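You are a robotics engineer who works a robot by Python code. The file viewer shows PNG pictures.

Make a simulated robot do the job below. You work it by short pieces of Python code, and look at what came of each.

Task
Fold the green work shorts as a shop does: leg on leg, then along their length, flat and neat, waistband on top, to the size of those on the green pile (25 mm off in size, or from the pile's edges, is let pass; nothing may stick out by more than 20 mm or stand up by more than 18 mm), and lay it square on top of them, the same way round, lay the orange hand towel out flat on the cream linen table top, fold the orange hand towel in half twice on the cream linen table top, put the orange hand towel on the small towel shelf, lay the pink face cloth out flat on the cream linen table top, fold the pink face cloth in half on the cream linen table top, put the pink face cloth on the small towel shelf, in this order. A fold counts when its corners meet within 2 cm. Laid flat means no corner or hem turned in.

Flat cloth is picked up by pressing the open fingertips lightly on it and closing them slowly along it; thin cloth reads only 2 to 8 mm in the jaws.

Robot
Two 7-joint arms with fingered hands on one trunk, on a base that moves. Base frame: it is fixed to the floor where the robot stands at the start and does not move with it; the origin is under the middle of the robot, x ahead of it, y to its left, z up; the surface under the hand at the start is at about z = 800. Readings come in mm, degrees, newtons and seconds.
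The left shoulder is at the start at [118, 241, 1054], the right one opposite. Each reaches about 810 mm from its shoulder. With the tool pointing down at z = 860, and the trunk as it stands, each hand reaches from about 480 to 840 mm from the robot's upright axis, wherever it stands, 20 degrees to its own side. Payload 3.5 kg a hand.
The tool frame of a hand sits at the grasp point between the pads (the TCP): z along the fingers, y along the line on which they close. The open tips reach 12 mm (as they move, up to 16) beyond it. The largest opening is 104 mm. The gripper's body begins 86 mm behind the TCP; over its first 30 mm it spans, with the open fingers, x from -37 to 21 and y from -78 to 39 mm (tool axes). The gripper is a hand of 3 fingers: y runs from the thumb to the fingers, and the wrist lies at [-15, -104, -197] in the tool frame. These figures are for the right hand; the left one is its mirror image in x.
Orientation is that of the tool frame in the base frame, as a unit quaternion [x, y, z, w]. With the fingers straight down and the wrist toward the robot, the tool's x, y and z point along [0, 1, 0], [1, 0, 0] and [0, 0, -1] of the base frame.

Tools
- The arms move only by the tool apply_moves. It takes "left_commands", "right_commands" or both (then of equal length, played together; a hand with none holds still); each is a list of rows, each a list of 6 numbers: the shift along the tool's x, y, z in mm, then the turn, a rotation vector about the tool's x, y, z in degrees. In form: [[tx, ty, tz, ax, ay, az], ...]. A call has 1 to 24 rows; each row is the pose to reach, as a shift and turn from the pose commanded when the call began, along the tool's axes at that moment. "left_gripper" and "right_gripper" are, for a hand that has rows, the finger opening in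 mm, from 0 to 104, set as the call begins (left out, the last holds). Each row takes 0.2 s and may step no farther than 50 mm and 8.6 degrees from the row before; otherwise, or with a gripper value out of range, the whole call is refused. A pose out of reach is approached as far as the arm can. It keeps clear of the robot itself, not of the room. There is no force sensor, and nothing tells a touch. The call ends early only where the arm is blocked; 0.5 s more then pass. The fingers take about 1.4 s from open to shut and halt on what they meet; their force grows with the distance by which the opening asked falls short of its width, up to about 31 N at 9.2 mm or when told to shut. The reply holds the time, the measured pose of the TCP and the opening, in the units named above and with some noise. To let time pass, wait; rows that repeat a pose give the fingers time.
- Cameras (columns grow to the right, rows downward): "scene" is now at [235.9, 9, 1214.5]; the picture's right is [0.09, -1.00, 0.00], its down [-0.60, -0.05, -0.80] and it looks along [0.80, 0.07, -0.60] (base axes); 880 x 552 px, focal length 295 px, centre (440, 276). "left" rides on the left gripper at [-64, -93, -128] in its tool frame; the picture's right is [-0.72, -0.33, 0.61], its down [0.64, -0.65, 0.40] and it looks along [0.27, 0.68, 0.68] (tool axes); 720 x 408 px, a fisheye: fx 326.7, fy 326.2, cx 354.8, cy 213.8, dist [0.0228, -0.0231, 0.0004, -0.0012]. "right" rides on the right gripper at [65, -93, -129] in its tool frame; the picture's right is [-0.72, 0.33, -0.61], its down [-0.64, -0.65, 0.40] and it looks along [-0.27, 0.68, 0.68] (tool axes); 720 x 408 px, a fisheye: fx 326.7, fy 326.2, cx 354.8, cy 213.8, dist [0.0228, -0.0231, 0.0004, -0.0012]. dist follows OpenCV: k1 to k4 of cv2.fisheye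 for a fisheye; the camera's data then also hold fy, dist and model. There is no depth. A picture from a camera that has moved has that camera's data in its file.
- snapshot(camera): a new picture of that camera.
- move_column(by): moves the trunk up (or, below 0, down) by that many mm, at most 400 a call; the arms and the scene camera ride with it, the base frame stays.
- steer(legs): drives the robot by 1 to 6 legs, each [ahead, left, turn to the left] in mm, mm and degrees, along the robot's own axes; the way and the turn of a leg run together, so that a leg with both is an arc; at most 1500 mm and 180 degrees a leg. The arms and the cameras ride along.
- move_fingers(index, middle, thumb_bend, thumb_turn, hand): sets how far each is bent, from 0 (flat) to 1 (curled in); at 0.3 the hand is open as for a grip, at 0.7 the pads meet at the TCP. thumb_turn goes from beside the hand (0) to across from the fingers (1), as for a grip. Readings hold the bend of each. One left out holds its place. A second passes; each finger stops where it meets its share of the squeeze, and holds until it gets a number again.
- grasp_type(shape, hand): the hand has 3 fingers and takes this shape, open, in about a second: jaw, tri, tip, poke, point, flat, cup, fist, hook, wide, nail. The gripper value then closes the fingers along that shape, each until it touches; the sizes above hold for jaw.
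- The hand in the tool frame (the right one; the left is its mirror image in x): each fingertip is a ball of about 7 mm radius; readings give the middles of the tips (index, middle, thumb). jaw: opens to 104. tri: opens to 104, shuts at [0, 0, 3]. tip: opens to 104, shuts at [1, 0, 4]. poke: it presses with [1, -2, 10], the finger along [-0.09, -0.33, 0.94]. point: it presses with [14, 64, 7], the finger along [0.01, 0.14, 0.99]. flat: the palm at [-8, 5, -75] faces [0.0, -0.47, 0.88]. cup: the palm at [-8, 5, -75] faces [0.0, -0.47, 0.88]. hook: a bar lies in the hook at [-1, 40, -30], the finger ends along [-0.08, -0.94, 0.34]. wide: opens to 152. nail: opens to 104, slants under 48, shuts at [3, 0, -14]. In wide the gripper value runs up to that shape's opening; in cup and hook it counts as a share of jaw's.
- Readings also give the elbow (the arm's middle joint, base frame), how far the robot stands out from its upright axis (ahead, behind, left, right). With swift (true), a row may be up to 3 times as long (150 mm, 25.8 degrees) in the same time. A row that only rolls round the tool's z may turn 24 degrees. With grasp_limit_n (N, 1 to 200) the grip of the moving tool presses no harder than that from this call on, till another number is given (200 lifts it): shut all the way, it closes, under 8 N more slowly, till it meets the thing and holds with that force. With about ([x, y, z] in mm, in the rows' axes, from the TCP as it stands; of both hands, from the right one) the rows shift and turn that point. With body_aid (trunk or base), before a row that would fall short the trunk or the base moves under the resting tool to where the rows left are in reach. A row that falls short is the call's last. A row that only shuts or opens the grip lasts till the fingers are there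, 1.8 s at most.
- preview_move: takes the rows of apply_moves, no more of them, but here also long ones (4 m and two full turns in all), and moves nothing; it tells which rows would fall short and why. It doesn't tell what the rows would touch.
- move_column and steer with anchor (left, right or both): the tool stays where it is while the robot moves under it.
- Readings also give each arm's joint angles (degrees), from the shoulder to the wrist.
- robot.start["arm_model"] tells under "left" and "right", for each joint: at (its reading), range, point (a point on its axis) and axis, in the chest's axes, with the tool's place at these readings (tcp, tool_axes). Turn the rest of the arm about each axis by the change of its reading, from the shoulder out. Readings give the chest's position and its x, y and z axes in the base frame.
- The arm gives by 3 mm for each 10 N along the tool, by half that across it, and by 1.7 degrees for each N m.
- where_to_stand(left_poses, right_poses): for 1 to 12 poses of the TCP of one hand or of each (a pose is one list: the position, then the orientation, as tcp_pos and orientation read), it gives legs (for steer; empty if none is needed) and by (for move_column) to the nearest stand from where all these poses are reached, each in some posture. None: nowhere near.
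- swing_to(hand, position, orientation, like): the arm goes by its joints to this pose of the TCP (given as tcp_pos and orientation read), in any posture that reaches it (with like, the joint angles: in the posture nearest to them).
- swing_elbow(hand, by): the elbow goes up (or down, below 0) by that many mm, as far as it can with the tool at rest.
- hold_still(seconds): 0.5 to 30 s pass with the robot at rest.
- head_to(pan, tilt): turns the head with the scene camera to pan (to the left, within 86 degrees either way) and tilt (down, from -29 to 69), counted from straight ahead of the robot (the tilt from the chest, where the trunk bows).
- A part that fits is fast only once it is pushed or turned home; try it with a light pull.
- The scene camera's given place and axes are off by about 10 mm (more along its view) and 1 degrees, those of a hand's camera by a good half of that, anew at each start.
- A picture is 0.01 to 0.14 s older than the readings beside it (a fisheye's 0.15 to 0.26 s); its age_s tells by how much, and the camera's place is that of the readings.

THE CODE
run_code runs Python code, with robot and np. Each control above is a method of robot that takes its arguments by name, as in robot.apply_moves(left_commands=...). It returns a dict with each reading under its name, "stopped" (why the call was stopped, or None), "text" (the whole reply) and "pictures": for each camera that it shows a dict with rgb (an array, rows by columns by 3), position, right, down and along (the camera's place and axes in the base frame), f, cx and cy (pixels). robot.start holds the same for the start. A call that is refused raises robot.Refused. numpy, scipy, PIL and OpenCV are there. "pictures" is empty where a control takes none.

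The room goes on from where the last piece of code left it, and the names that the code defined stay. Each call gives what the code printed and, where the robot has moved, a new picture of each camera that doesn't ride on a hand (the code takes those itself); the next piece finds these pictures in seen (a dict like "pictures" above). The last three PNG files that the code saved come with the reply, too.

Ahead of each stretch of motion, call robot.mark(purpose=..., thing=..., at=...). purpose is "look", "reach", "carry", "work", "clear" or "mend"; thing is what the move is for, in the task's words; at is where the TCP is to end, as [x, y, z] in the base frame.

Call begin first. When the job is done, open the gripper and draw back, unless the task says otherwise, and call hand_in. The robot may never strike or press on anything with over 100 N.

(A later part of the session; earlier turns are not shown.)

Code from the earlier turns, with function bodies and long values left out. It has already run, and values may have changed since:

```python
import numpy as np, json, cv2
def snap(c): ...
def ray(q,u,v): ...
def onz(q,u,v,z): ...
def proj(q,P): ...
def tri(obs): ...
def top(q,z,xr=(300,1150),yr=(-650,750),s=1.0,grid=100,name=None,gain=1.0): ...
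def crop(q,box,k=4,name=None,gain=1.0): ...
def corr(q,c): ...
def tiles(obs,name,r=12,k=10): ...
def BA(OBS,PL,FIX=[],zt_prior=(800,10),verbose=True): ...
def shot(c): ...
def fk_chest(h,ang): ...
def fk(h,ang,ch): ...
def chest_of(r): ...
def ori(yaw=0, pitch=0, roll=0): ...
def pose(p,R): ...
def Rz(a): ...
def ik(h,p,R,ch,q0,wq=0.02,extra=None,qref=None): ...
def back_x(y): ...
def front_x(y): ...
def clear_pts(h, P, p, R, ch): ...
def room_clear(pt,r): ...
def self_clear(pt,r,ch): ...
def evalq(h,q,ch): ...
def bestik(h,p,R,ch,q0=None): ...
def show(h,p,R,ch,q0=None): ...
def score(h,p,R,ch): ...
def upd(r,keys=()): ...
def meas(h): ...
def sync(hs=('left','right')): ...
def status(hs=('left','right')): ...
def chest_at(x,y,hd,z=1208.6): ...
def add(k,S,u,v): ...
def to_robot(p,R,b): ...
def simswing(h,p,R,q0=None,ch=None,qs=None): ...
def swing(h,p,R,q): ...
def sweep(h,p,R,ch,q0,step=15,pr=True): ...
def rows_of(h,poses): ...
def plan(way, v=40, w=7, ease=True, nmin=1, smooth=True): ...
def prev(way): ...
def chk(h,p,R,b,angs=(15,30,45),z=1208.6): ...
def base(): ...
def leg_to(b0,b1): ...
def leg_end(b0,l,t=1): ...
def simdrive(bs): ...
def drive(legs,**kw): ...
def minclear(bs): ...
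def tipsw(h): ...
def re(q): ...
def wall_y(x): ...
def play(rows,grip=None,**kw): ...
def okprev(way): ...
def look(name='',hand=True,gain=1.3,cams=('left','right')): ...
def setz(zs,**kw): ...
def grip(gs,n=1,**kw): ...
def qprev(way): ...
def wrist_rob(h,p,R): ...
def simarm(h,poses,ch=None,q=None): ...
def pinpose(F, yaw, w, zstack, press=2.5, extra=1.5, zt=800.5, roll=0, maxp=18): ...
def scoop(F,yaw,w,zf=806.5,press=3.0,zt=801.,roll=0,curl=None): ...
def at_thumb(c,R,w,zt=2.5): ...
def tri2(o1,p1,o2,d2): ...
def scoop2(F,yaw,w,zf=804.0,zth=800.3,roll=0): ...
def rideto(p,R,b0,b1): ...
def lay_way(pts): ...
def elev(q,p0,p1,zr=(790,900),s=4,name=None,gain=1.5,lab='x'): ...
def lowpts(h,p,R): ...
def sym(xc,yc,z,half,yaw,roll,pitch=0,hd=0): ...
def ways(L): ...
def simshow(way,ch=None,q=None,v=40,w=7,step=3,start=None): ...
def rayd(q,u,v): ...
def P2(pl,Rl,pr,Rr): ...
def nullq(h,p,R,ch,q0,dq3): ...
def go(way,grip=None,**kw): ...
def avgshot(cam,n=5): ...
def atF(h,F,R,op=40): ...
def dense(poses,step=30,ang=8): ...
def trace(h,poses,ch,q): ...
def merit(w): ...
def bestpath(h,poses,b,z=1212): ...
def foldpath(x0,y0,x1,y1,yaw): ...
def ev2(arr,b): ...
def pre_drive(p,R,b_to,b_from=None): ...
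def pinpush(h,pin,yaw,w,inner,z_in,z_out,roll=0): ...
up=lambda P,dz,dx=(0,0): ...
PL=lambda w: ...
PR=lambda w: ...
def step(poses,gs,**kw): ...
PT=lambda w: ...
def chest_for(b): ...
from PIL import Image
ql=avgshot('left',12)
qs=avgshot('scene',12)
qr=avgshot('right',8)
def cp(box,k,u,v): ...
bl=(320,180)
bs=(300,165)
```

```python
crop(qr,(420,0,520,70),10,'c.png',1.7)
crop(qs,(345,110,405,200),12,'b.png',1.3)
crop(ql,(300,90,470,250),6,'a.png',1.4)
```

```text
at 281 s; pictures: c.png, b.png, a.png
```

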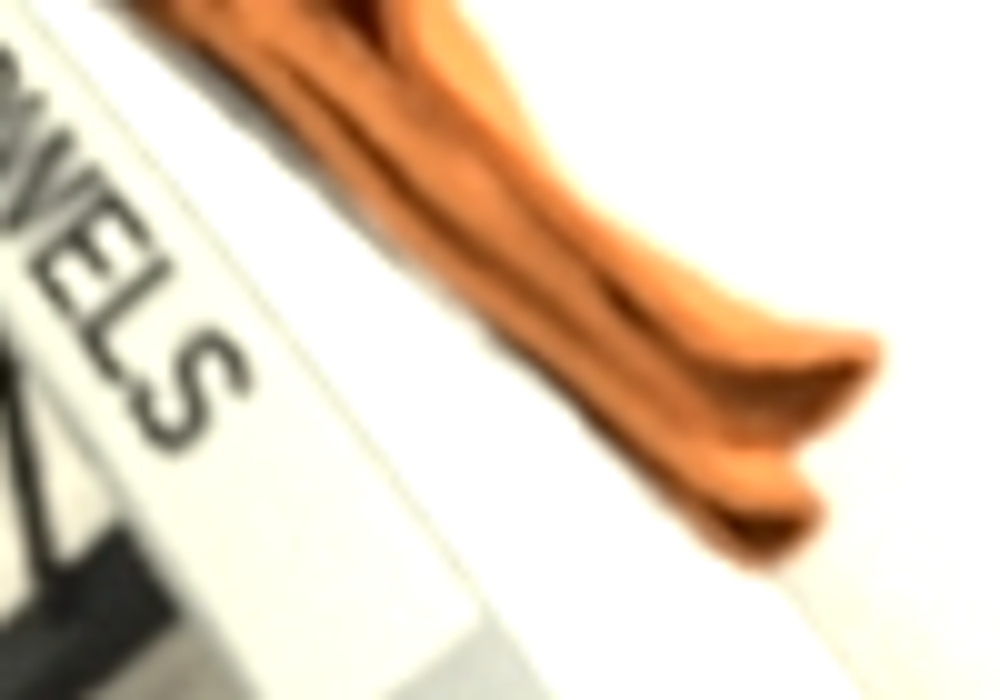

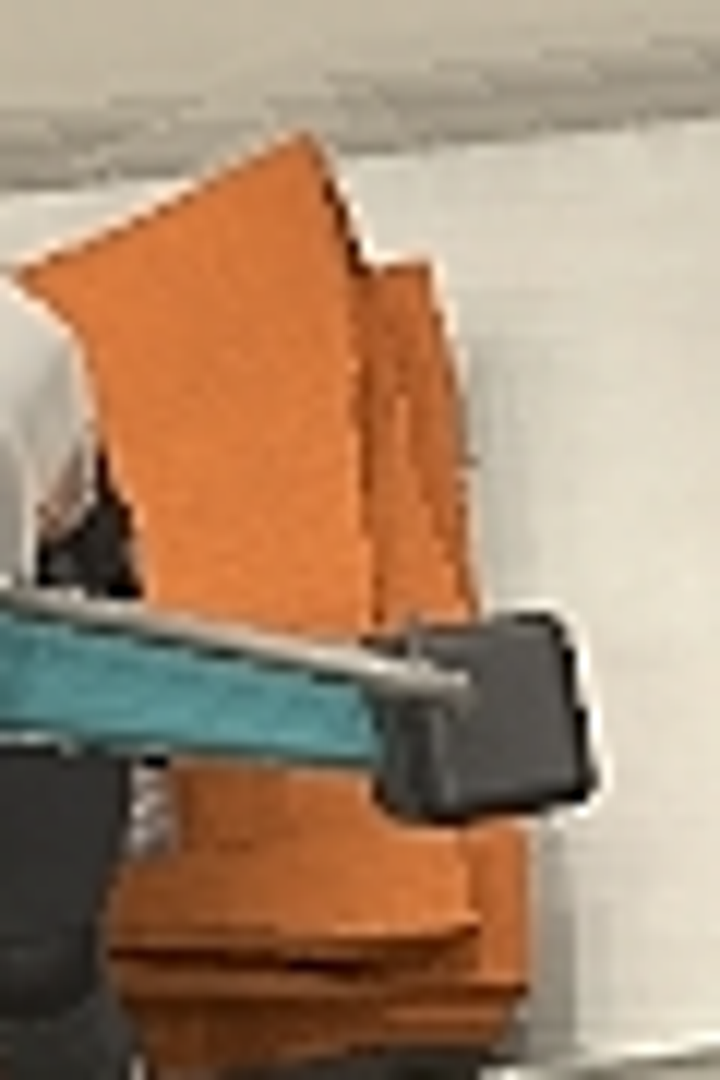

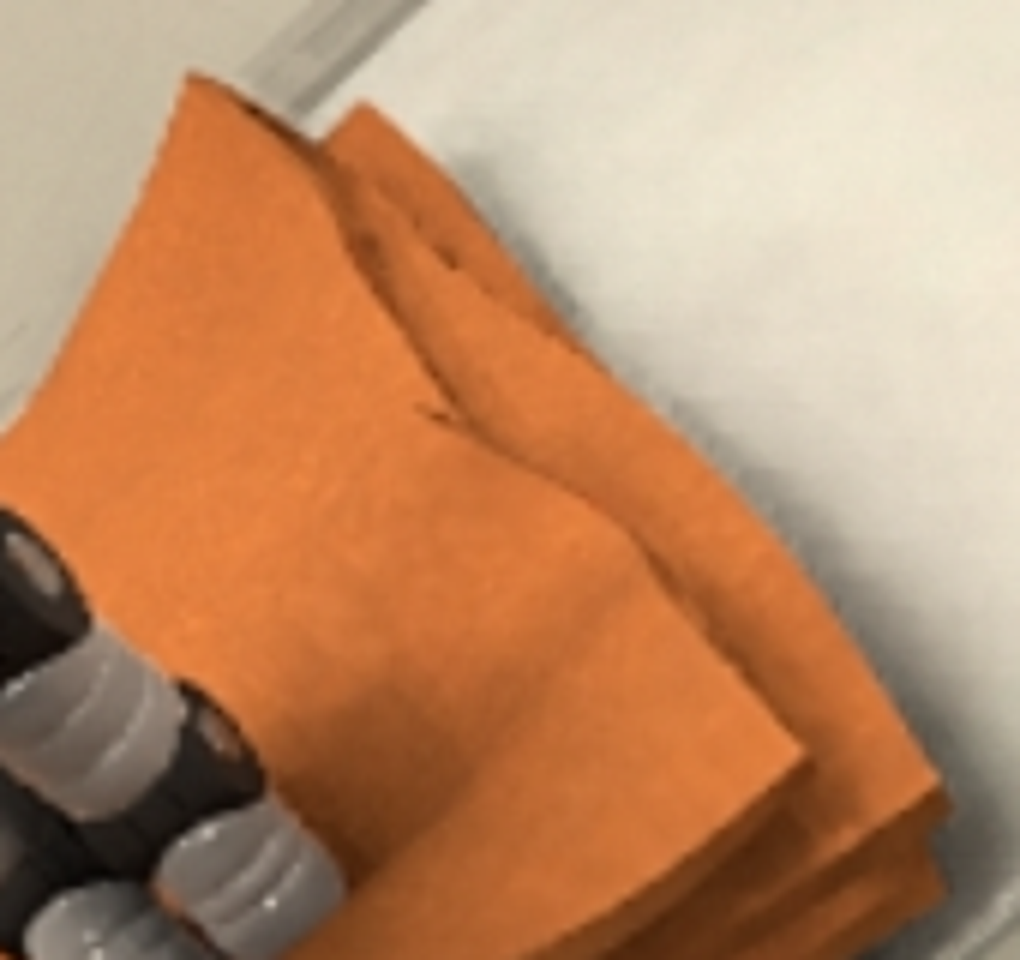

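```python
br=(420,0); bs2=(345,110); bl2=(300,90)
print('top far',tri([(qr,*cp(br,10,878,345)),(qs,*cp(bs2,12,308,132)),(ql,*cp(bl2,6,192,73))]))
print('bot far',tri([(qr,*cp(br,10,820,505)),(qs,*cp(bs2,12,428,262)),(ql,*cp(bl2,6,365,100))]))
```

```text
top far (array([ 929.1138196 , -177.64425098, 1176.14870472]), [np.float64(0.21529955298482198), np.float64(1.0610466754508077), np.float64(0.8638486933594413)])
bot far (array([ 931.73956444, -193.8092976 , 1151.19776086]), [np.float64(0.16150220541891383), np.float64(0.7479673520308274), np.float64(0.6826672484955011)])
at 281 s; pictures: none, as the robot has not moved
```

```python
robot.mark(purpose='carry',thing='orange hand towel',at=[772,-144,1150])
r=go({'left':[atF('left',(797,-141,1152.5),ori(2,14,0),41)]},v=9,w=3,nmin=3)
status()
ql=avgshot('left',8); qs=avgshot('scene',8); qr=avgshot('right',6)
crop(ql,(230,90,490,388),4,'a.png',1.6)
crop(qs,(290,100,420,220),8,'b.png',1.3)
crop(qr,(400,0,540,90),7,'c.png',1.4)
print(tipsw('left'))
```

```text
l p [ 768.9 -144.8 1150.1] open 38.5 q [ 57  11 -41  94   9 -90  42] elb [461.0, 45.0, 1172.0] dev [-0.3 -0.3  0.6] 0.3deg
   tips [[-5.3, 27.0, 4.1], [10.6, 26.2, 3.6], [-0.2, -27.1, 2.2]]
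r p [ 606.6 -503.5 1050.4] open 46.2 q [ 45  69 -50 112  84 -50 -17] elb [303.0, -749.0, 1247.0] dev [ 0.3 -0.6 -0.2] 0.1deg
   tips [[6.0, 30.4, 4.8], [-10.8, 30.6, 3.8], [-0.5, -32.6, 2.8]]
t 283.1 base [170.9, -235.2, -0.2] chest [184.1, -234.2, 1331.1] head [-7.9, 52.1]
[[ 796.2407564  -149.20397722 1152.74348716]
 [ 794.81585627 -133.34342915 1153.07915731]
 [ 743.19109076 -145.82654887 1141.30863018]]
at 283 s; pictures: scene, a.png, b.png, c.png
```

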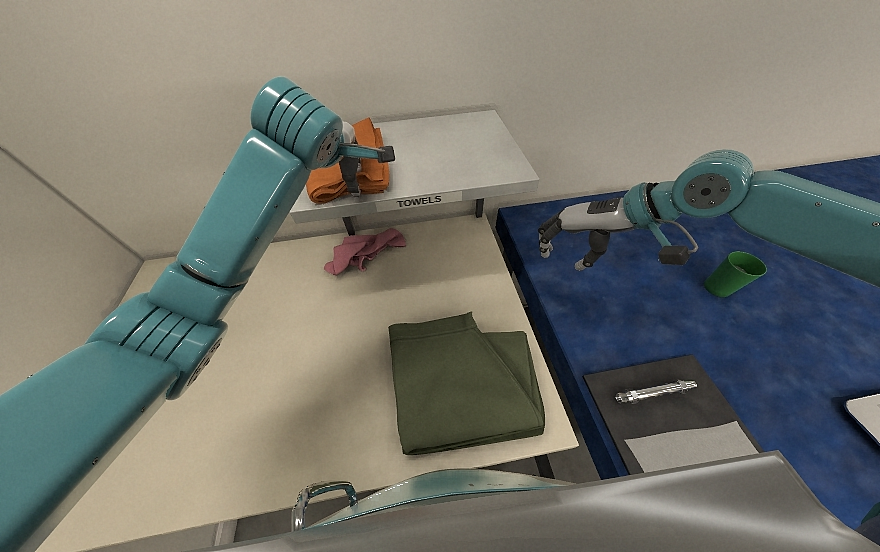

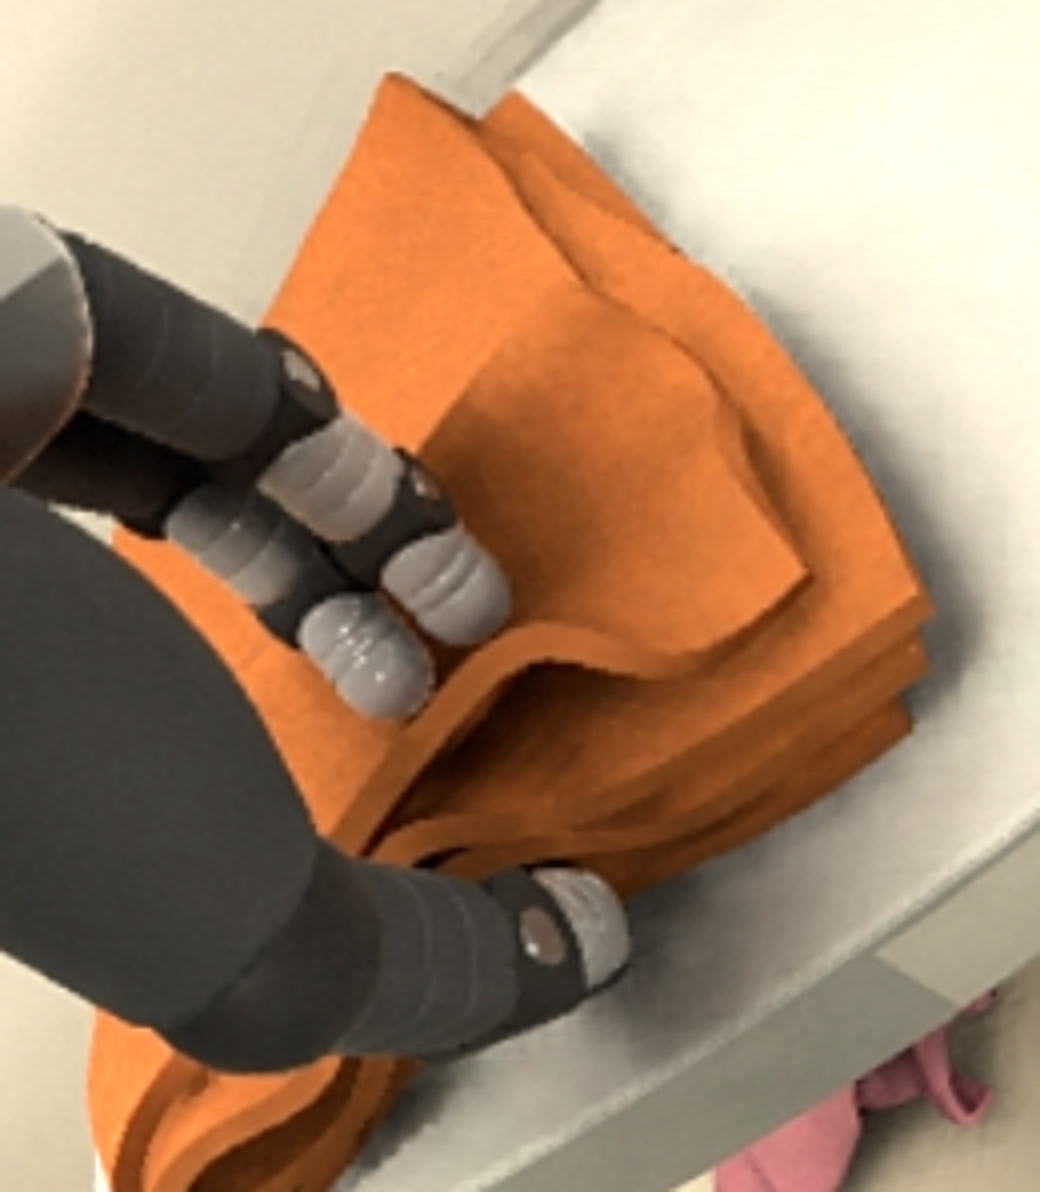

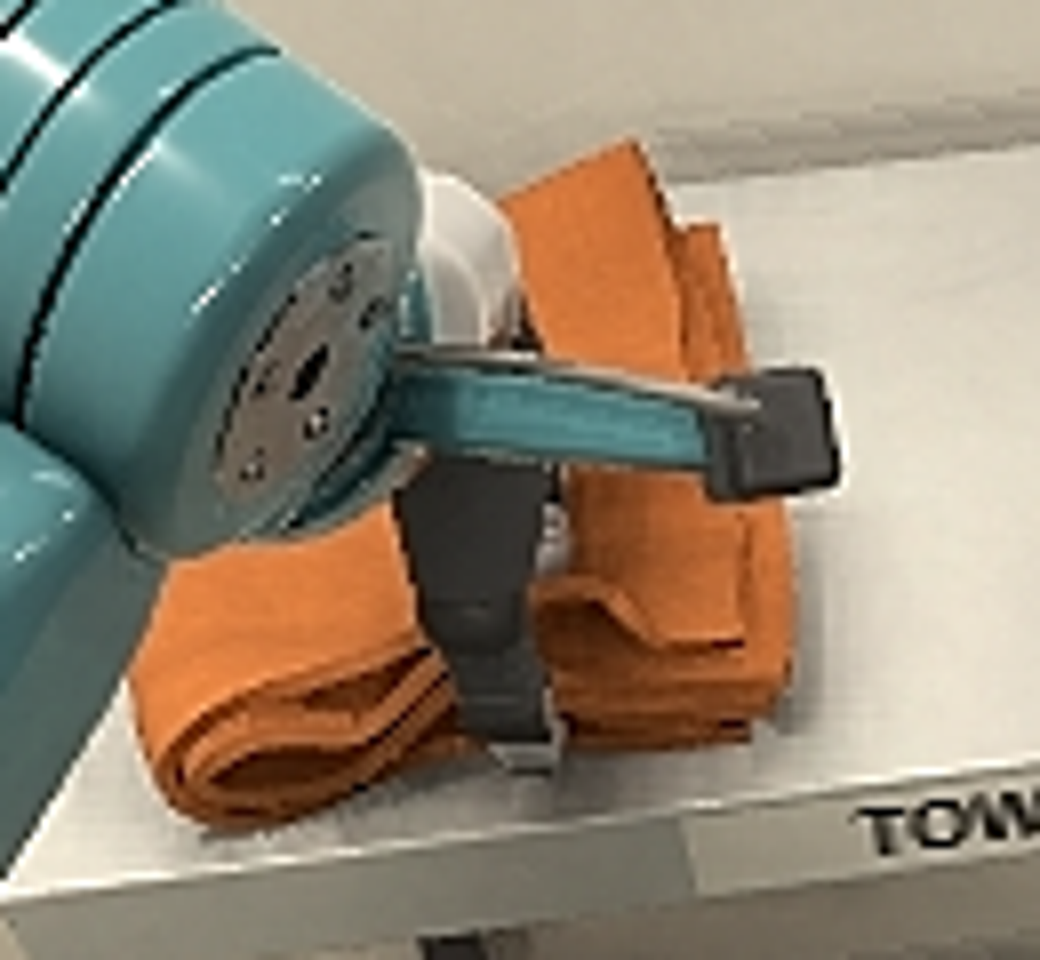

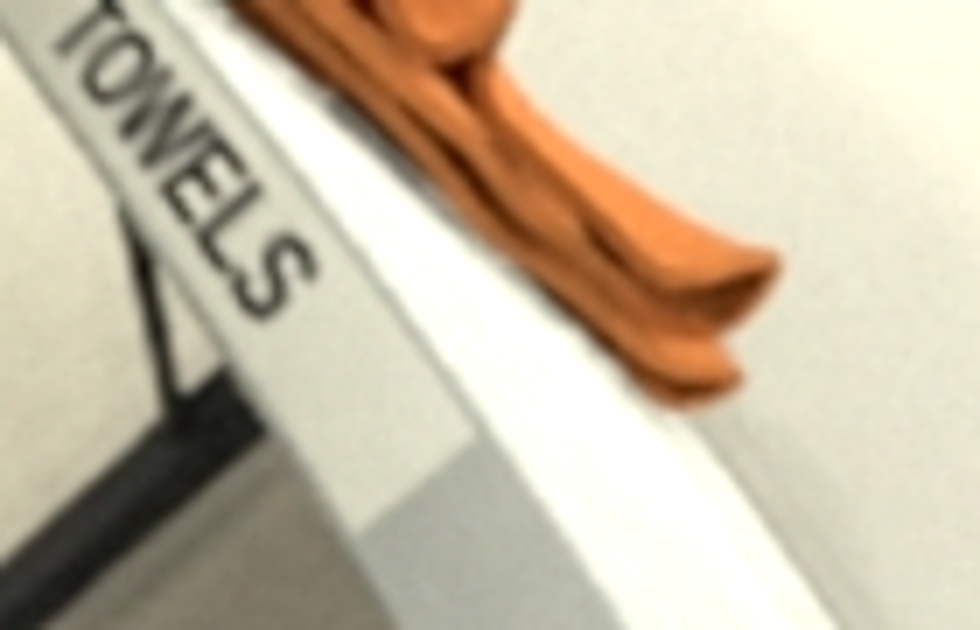

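```python
robot.mark(purpose='work',thing='orange hand towel',at=[755,-146,1150])
r=go({'left':[atF('left',(782,-143,1153),ori(2,14,0),41)]},v=7,w=3,nmin=2)
robot.mark(purpose='clear',thing='orange hand towel',at=[752,-146,1185])
r=go({'left':[atF('left',(779,-143,1188),ori(2,14,0),41)]},v=14,w=3,nmin=2)
status()
ql=avgshot('left',8); qs=avgshot('scene',8); qr=avgshot('right',6)
crop(ql,(230,110,490,408),4,'a.png',1.5)
crop(qs,(290,100,420,220),8,'b.png',1.3)
crop(qr,(400,0,540,90),7,'c.png',1.4)
print(tipsw('left'))
```

```text
l p [ 751.7 -147.1 1185.1] open 38.8 q [ 60  12 -42  98  12 -97  44] elb [469.0, 47.0, 1187.0] dev [ 0.5 -0.6  0.1] 0.2deg
   tips [[-5.6, 26.3, 3.8], [11.0, 25.7, 3.4], [-0.2, -27.1, 2.2]]
r p [ 606.8 -503.5 1050.3] open 46.2 q [ 45  69 -50 112  84 -50 -17] elb [303.0, -749.0, 1247.0] dev [ 0.5 -0.6 -0.3] 0.2deg
   tips [[6.0, 30.4, 4.8], [-10.8, 30.6, 3.8], [-0.5, -32.6, 2.8]]
t 285.9 base [170.9, -235.2, -0.2] chest [184.5, -234.1, 1330.8] head [-7.9, 52.1]
[[ 778.30657004 -151.82871251 1187.78695157]
 [ 777.0774303  -135.26116689 1188.0796077 ]
 [ 725.96652445 -148.12720907 1176.38087861]]
at 286 s; pictures: scene, a.png, b.png, c.png
```

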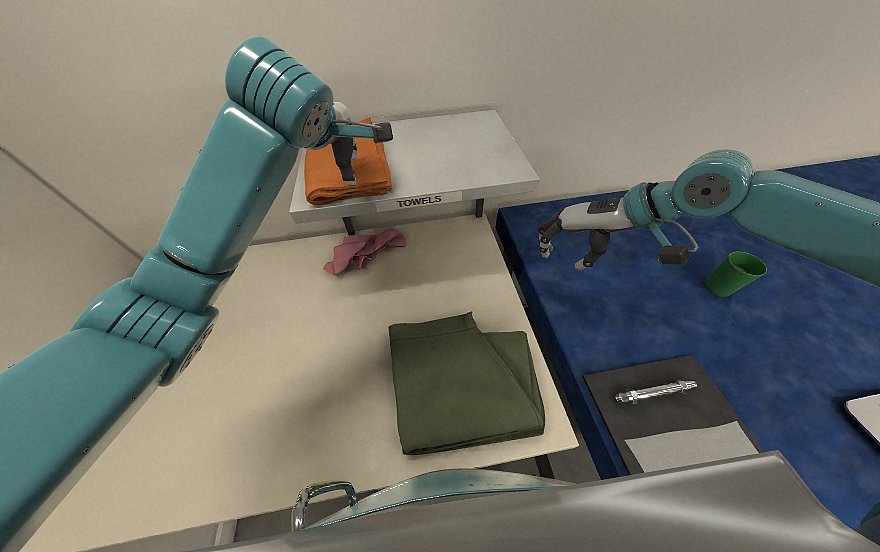

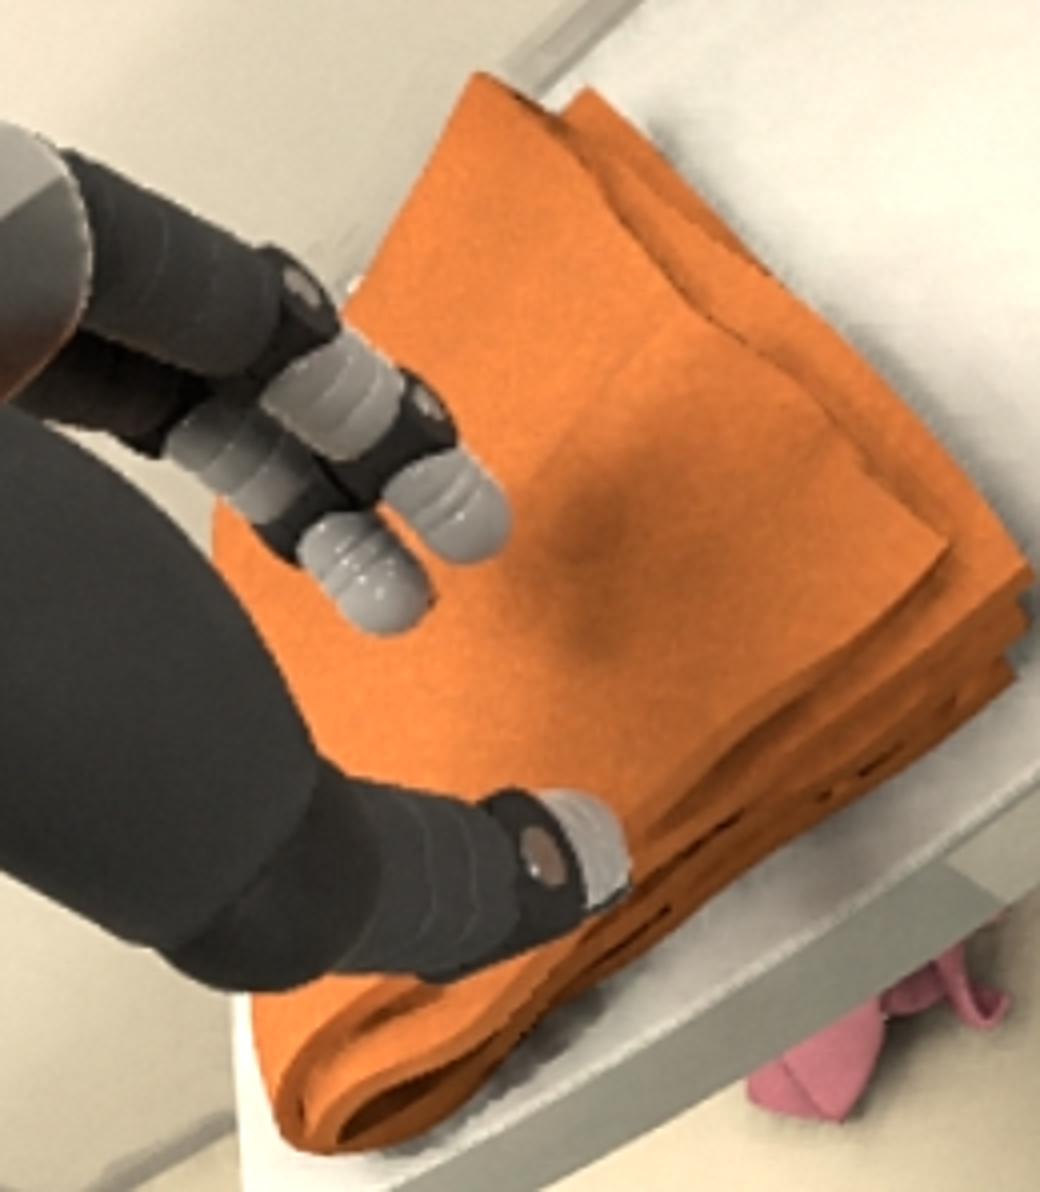

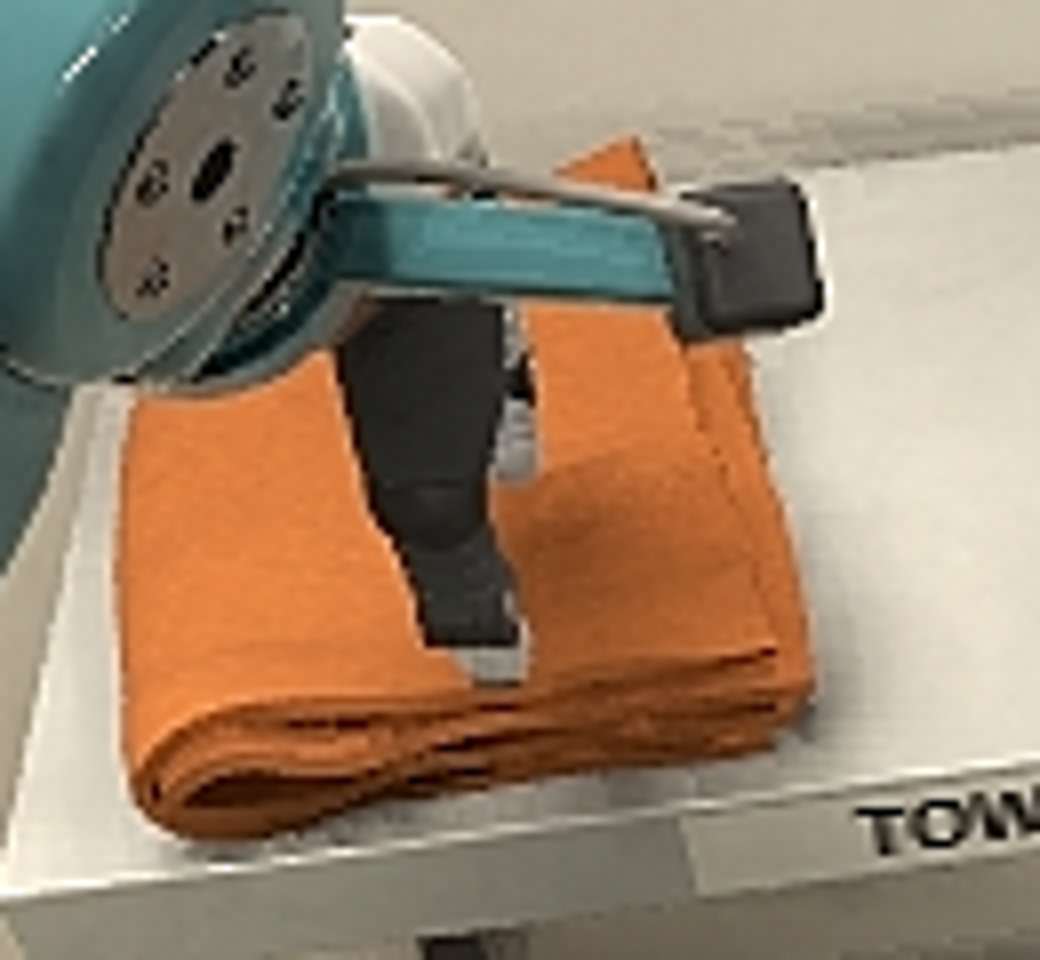

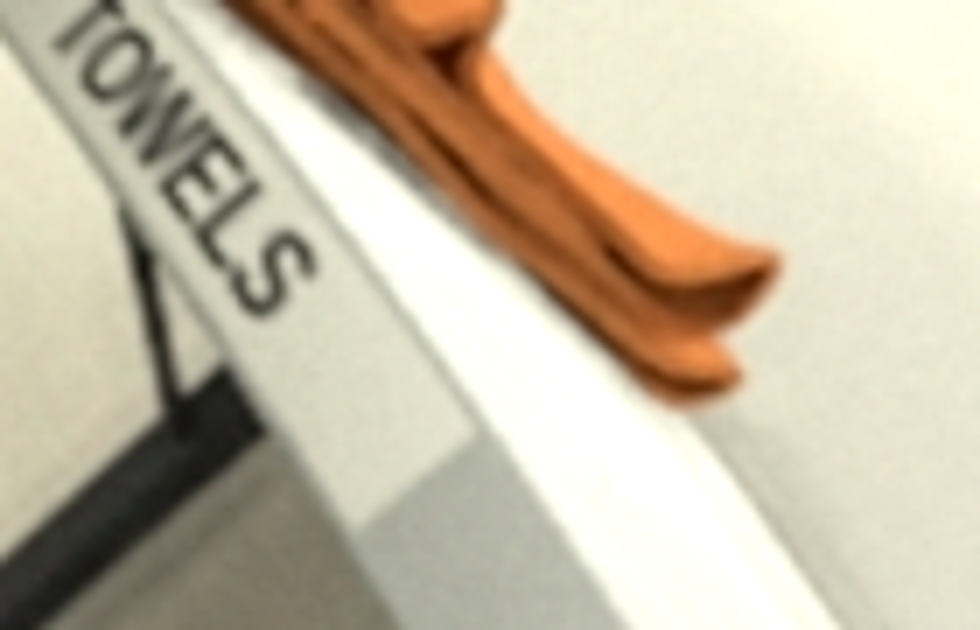

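```python
ql=avgshot('left',12); qs=avgshot('scene',12)
bl=(430,215); bs=(360,165)
crop(ql,(430,215,510,305),12,'a.png',1.6)
crop(qs,(360,165,405,205),22,'b.png',1.5)
```

```text
at 286 s; pictures: a.png, b.png
```

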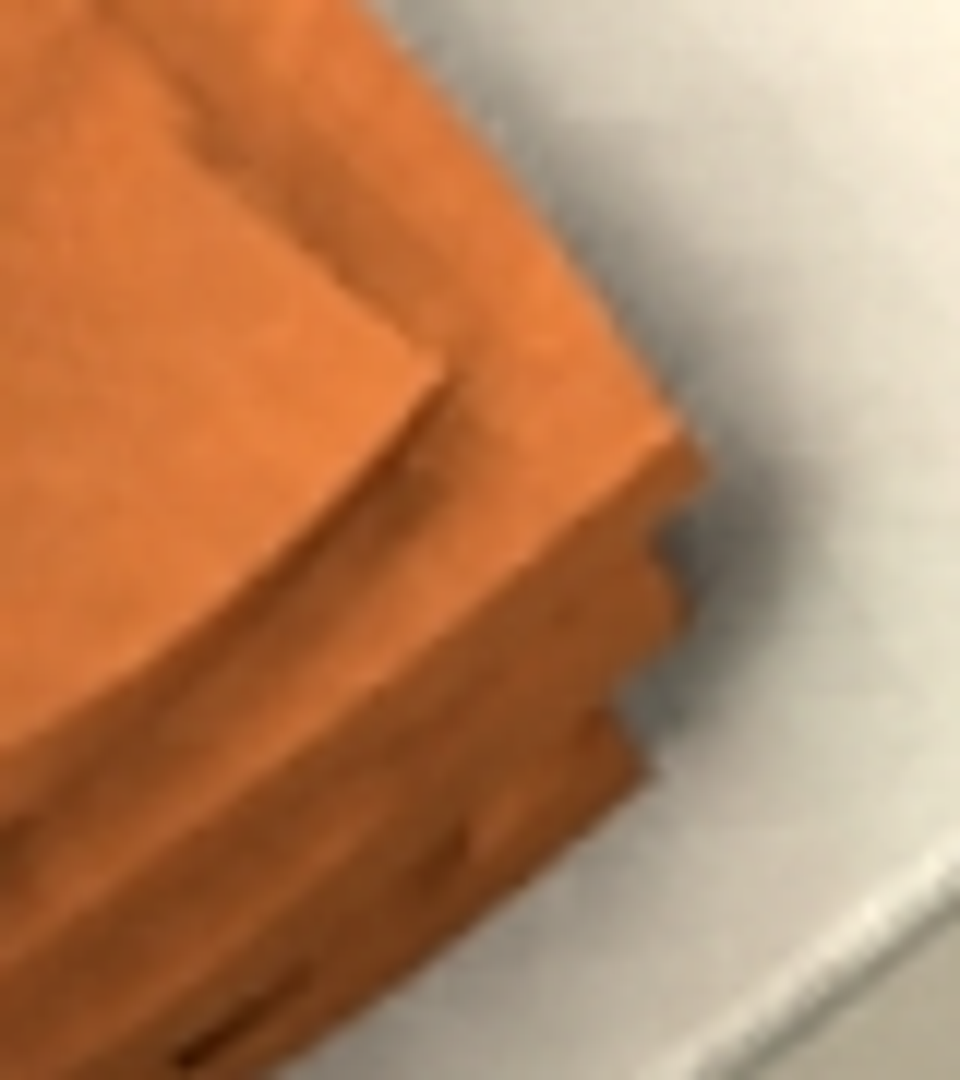

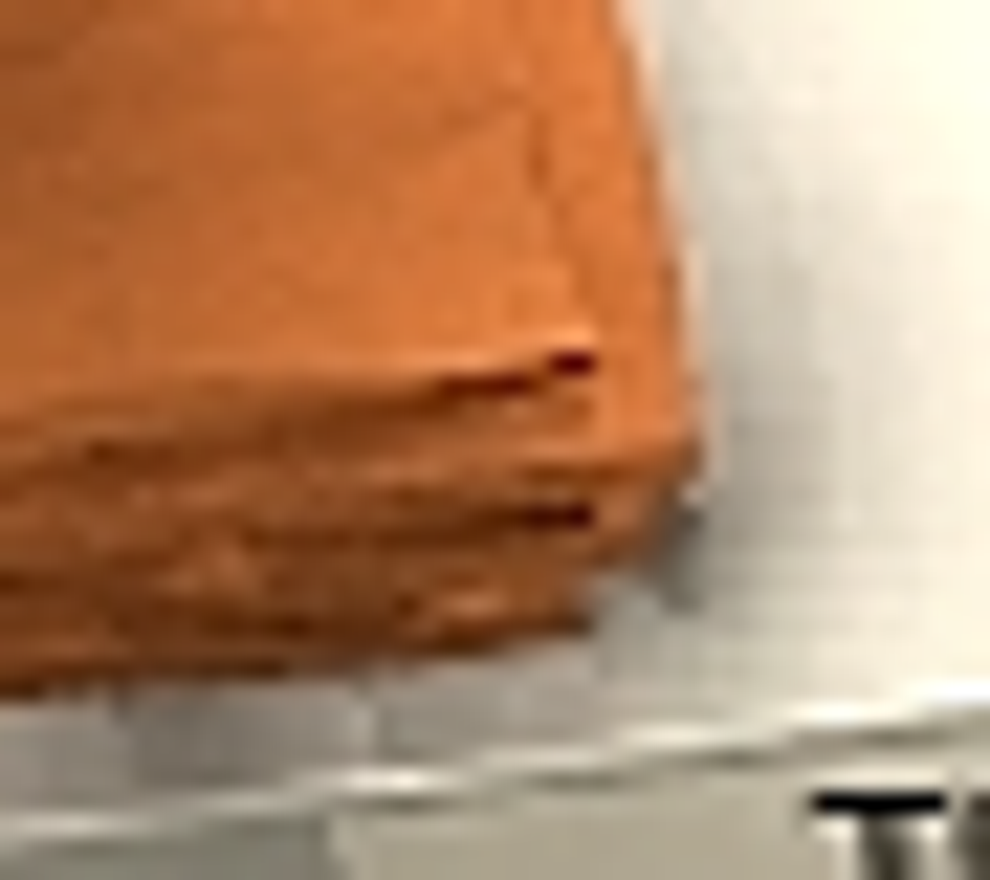

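```python
C=[]
for nm,a,b in [('L1',(450,380),(598,345)),('L2',(692,440),(700,455)),('L3',(682,605),(648,535)),('L4',(645,755),(592,610))]:
    p,e=tri([(ql,*cp(bl,12,*a)),(qs,*cp(bs,22,*b))]); C.append(p); print(nm,np.round(p,1),np.round(e,1))
C=np.array(C)
print(np.round(np.linalg.norm(C[:,None]-C[None],axis=2),1)); print(np.round(np.linalg.norm(C[:,None,:2]-C[None,:,:2],axis=2),1))
for z in ([1151,1143,1137,1131],[1147,1141,1136,1131]):
    print([np.round(onz(ql,*cp(bl,12,*a),zz),1) for a,zz in zip([(450,380),(692,440),(682,605),(645,755)],z)])
```

```text
L1 [ 751.5 -202.5 1150.3] [1. 1.]
L2 [ 747.1 -209.3 1141.9] [1. 1.]
L3 [ 743.2 -204.3 1137.7] [0.9 0.9]
L4 [ 741.5 -198.6 1132.3] [1. 1.]
[[ 0.  11.7 15.3 21. ]
 [11.7  0.   7.7 15.4]
 [15.3  7.7  0.   8. ]
 [21.  15.4  8.   0. ]]
[[ 0.   8.1  8.5 10.8]
 [ 8.1  0.   6.4 12.1]
 [ 8.5  6.4  0.   5.9]
 [10.8 12.1  5.9  0. ]]
[array([ 751. , -201.6, 1151. ]), array([ 746.2, -208.4, 1143. ]), array([ 743.7, -203.4, 1137. ]), array([ 742.6, -197.4, 1131. ])]
[array([ 754.7, -201.1, 1147. ]), array([ 747.8, -208.3, 1141. ]), array([ 744.5, -203.2, 1136. ]), array([ 742.6, -197.4, 1131. ])]
at 286 s; pictures: none, as the robot has not moved
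```

```python
qr=avgshot('right',12)
crop(qr,(470,15,525,70),18,'c.png',1.5)
crop(ql,(320,115,410,185),11,'a.png',1.5)
```

```text
at 286 s; pictures: c.png, a.png
```

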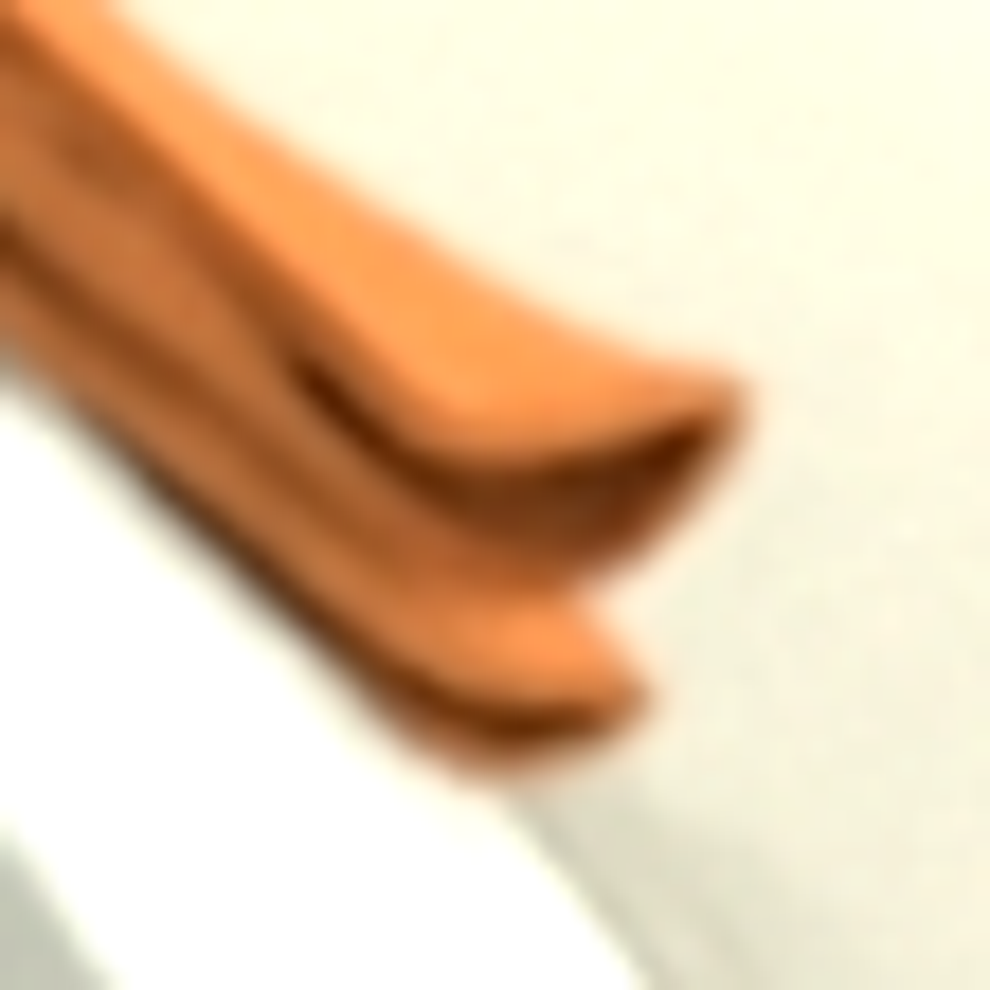

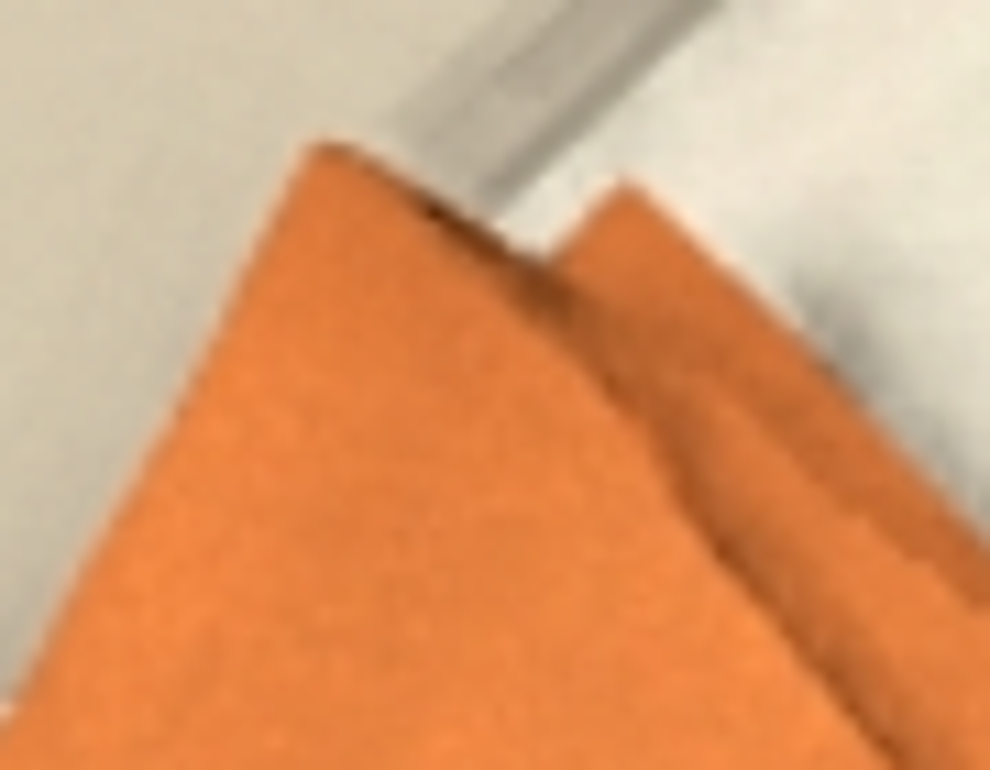

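```python
print('top',tri([(qr,*cp((470,15),18,745,390)),(ql,*cp((320,115),11,322,143)),(qs,*cp((290,100),8,636,138))]))
print('bot',tri([(qr,*cp((470,15),18,652,690)),(ql,*cp((320,115),11,625,178))]))
for pit in (25,30,35):
    w={'left':[atF('left',(850,-150,1200),ori(-5,22,0),10),atF('left',(935,-160,1195),ori(-10,pit,0),10),atF('left',(935,-160,1158),ori(-10,pit,0),10),atF('left',(935,-174,1158),ori(-10,pit,0),10)]}
    print(pit,qprev(w))
```

```text
top (array([ 941.40767466, -175.6479305 , 1178.96696285]), [np.float64(0.3273113820965018), np.float64(0.9928656558840214), np.float64(0.9609482759986419)])
bot (array([ 948.21630096, -191.11614702, 1153.59522823]), [np.float64(0.41222290915841053), np.float64(0.4122229091583125)])
25 (True, 'every row is in reach')
30 (True, 'every row is in reach')
35 (True, 'every row is in reach')
at 286 s; pictures: scene
```

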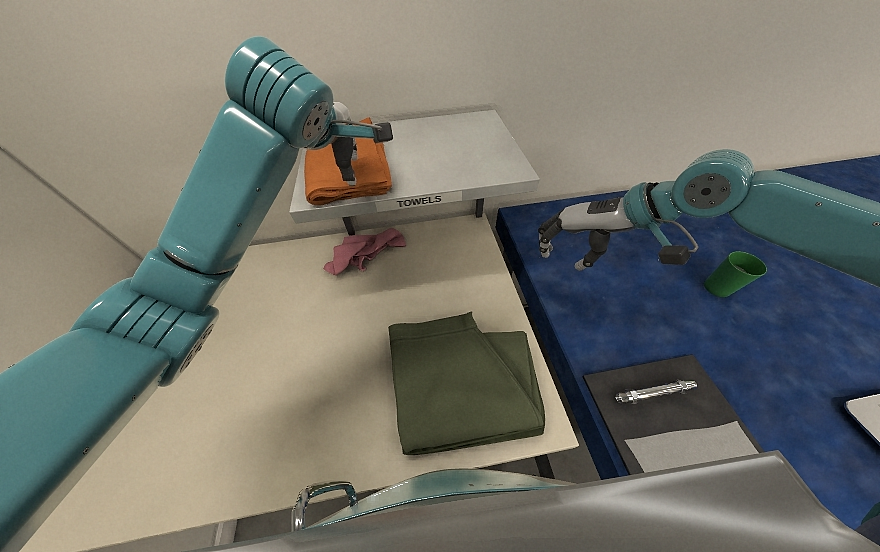

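```python
robot.mark(purpose='work',thing='orange hand towel',at=[938,-170,1158])
Rp=ori(-12,24,0)
r=go({'left':[atF('left',(850,-150,1203),ori(-5,20,0),2),atF('left',(925,-158,1202),Rp,2),atF('left',(934,-162,1185),Rp,2)]},grip={'left':2},v=28,w=5)
r=go({'left':[atF('left',(944,-168,1166),Rp,2),atF('left',(949,-174,1158),Rp,2)]},v=8,w=5)
status()
ql=avgshot('left',8); qs=avgshot('scene',8); qr=avgshot('right',8)
crop(ql,(230,110,490,408),4,'a.png',1.5)
crop(qs,(290,100,420,220),8,'b.png',1.3)
crop(qr,(400,0,540,90),7,'c.png',1.4)
print(tipsw('left'))
```

```text
l p [ 939.6 -174.9 1158.2] open 0.0 q [ 82  -7 -41  19  28 -34  13] elb [501.0, -49.0, 1297.0] dev [ 0.  -0.4  0.1] 0.3deg
   tips [[-5.7, 5.0, 3.1], [12.5, 0.5, 3.0], [1.9, -2.4, 2.5]]
r p [ 606.7 -503.7 1050.4] open 46.2 q [ 45  69 -50 112  84 -50 -17] elb [303.0, -749.0, 1247.0] dev [ 0.4 -0.8 -0.2] 0.1deg
   tips [[6.0, 30.4, 4.8], [-10.8, 30.6, 3.8], [-0.5, -32.6, 2.8]]
t 289.8 base [170.9, -235.2, -0.2] chest [184.1, -234.4, 1331.4] head [-7.9, 52.1]
[[ 944.14487504 -181.66730476 1157.39520365]
 [ 943.79233138 -163.00047095 1155.68493223]
 [ 938.83925679 -172.79516006 1154.94255951]]
at 290 s; pictures: scene, a.png, b.png, c.png
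```

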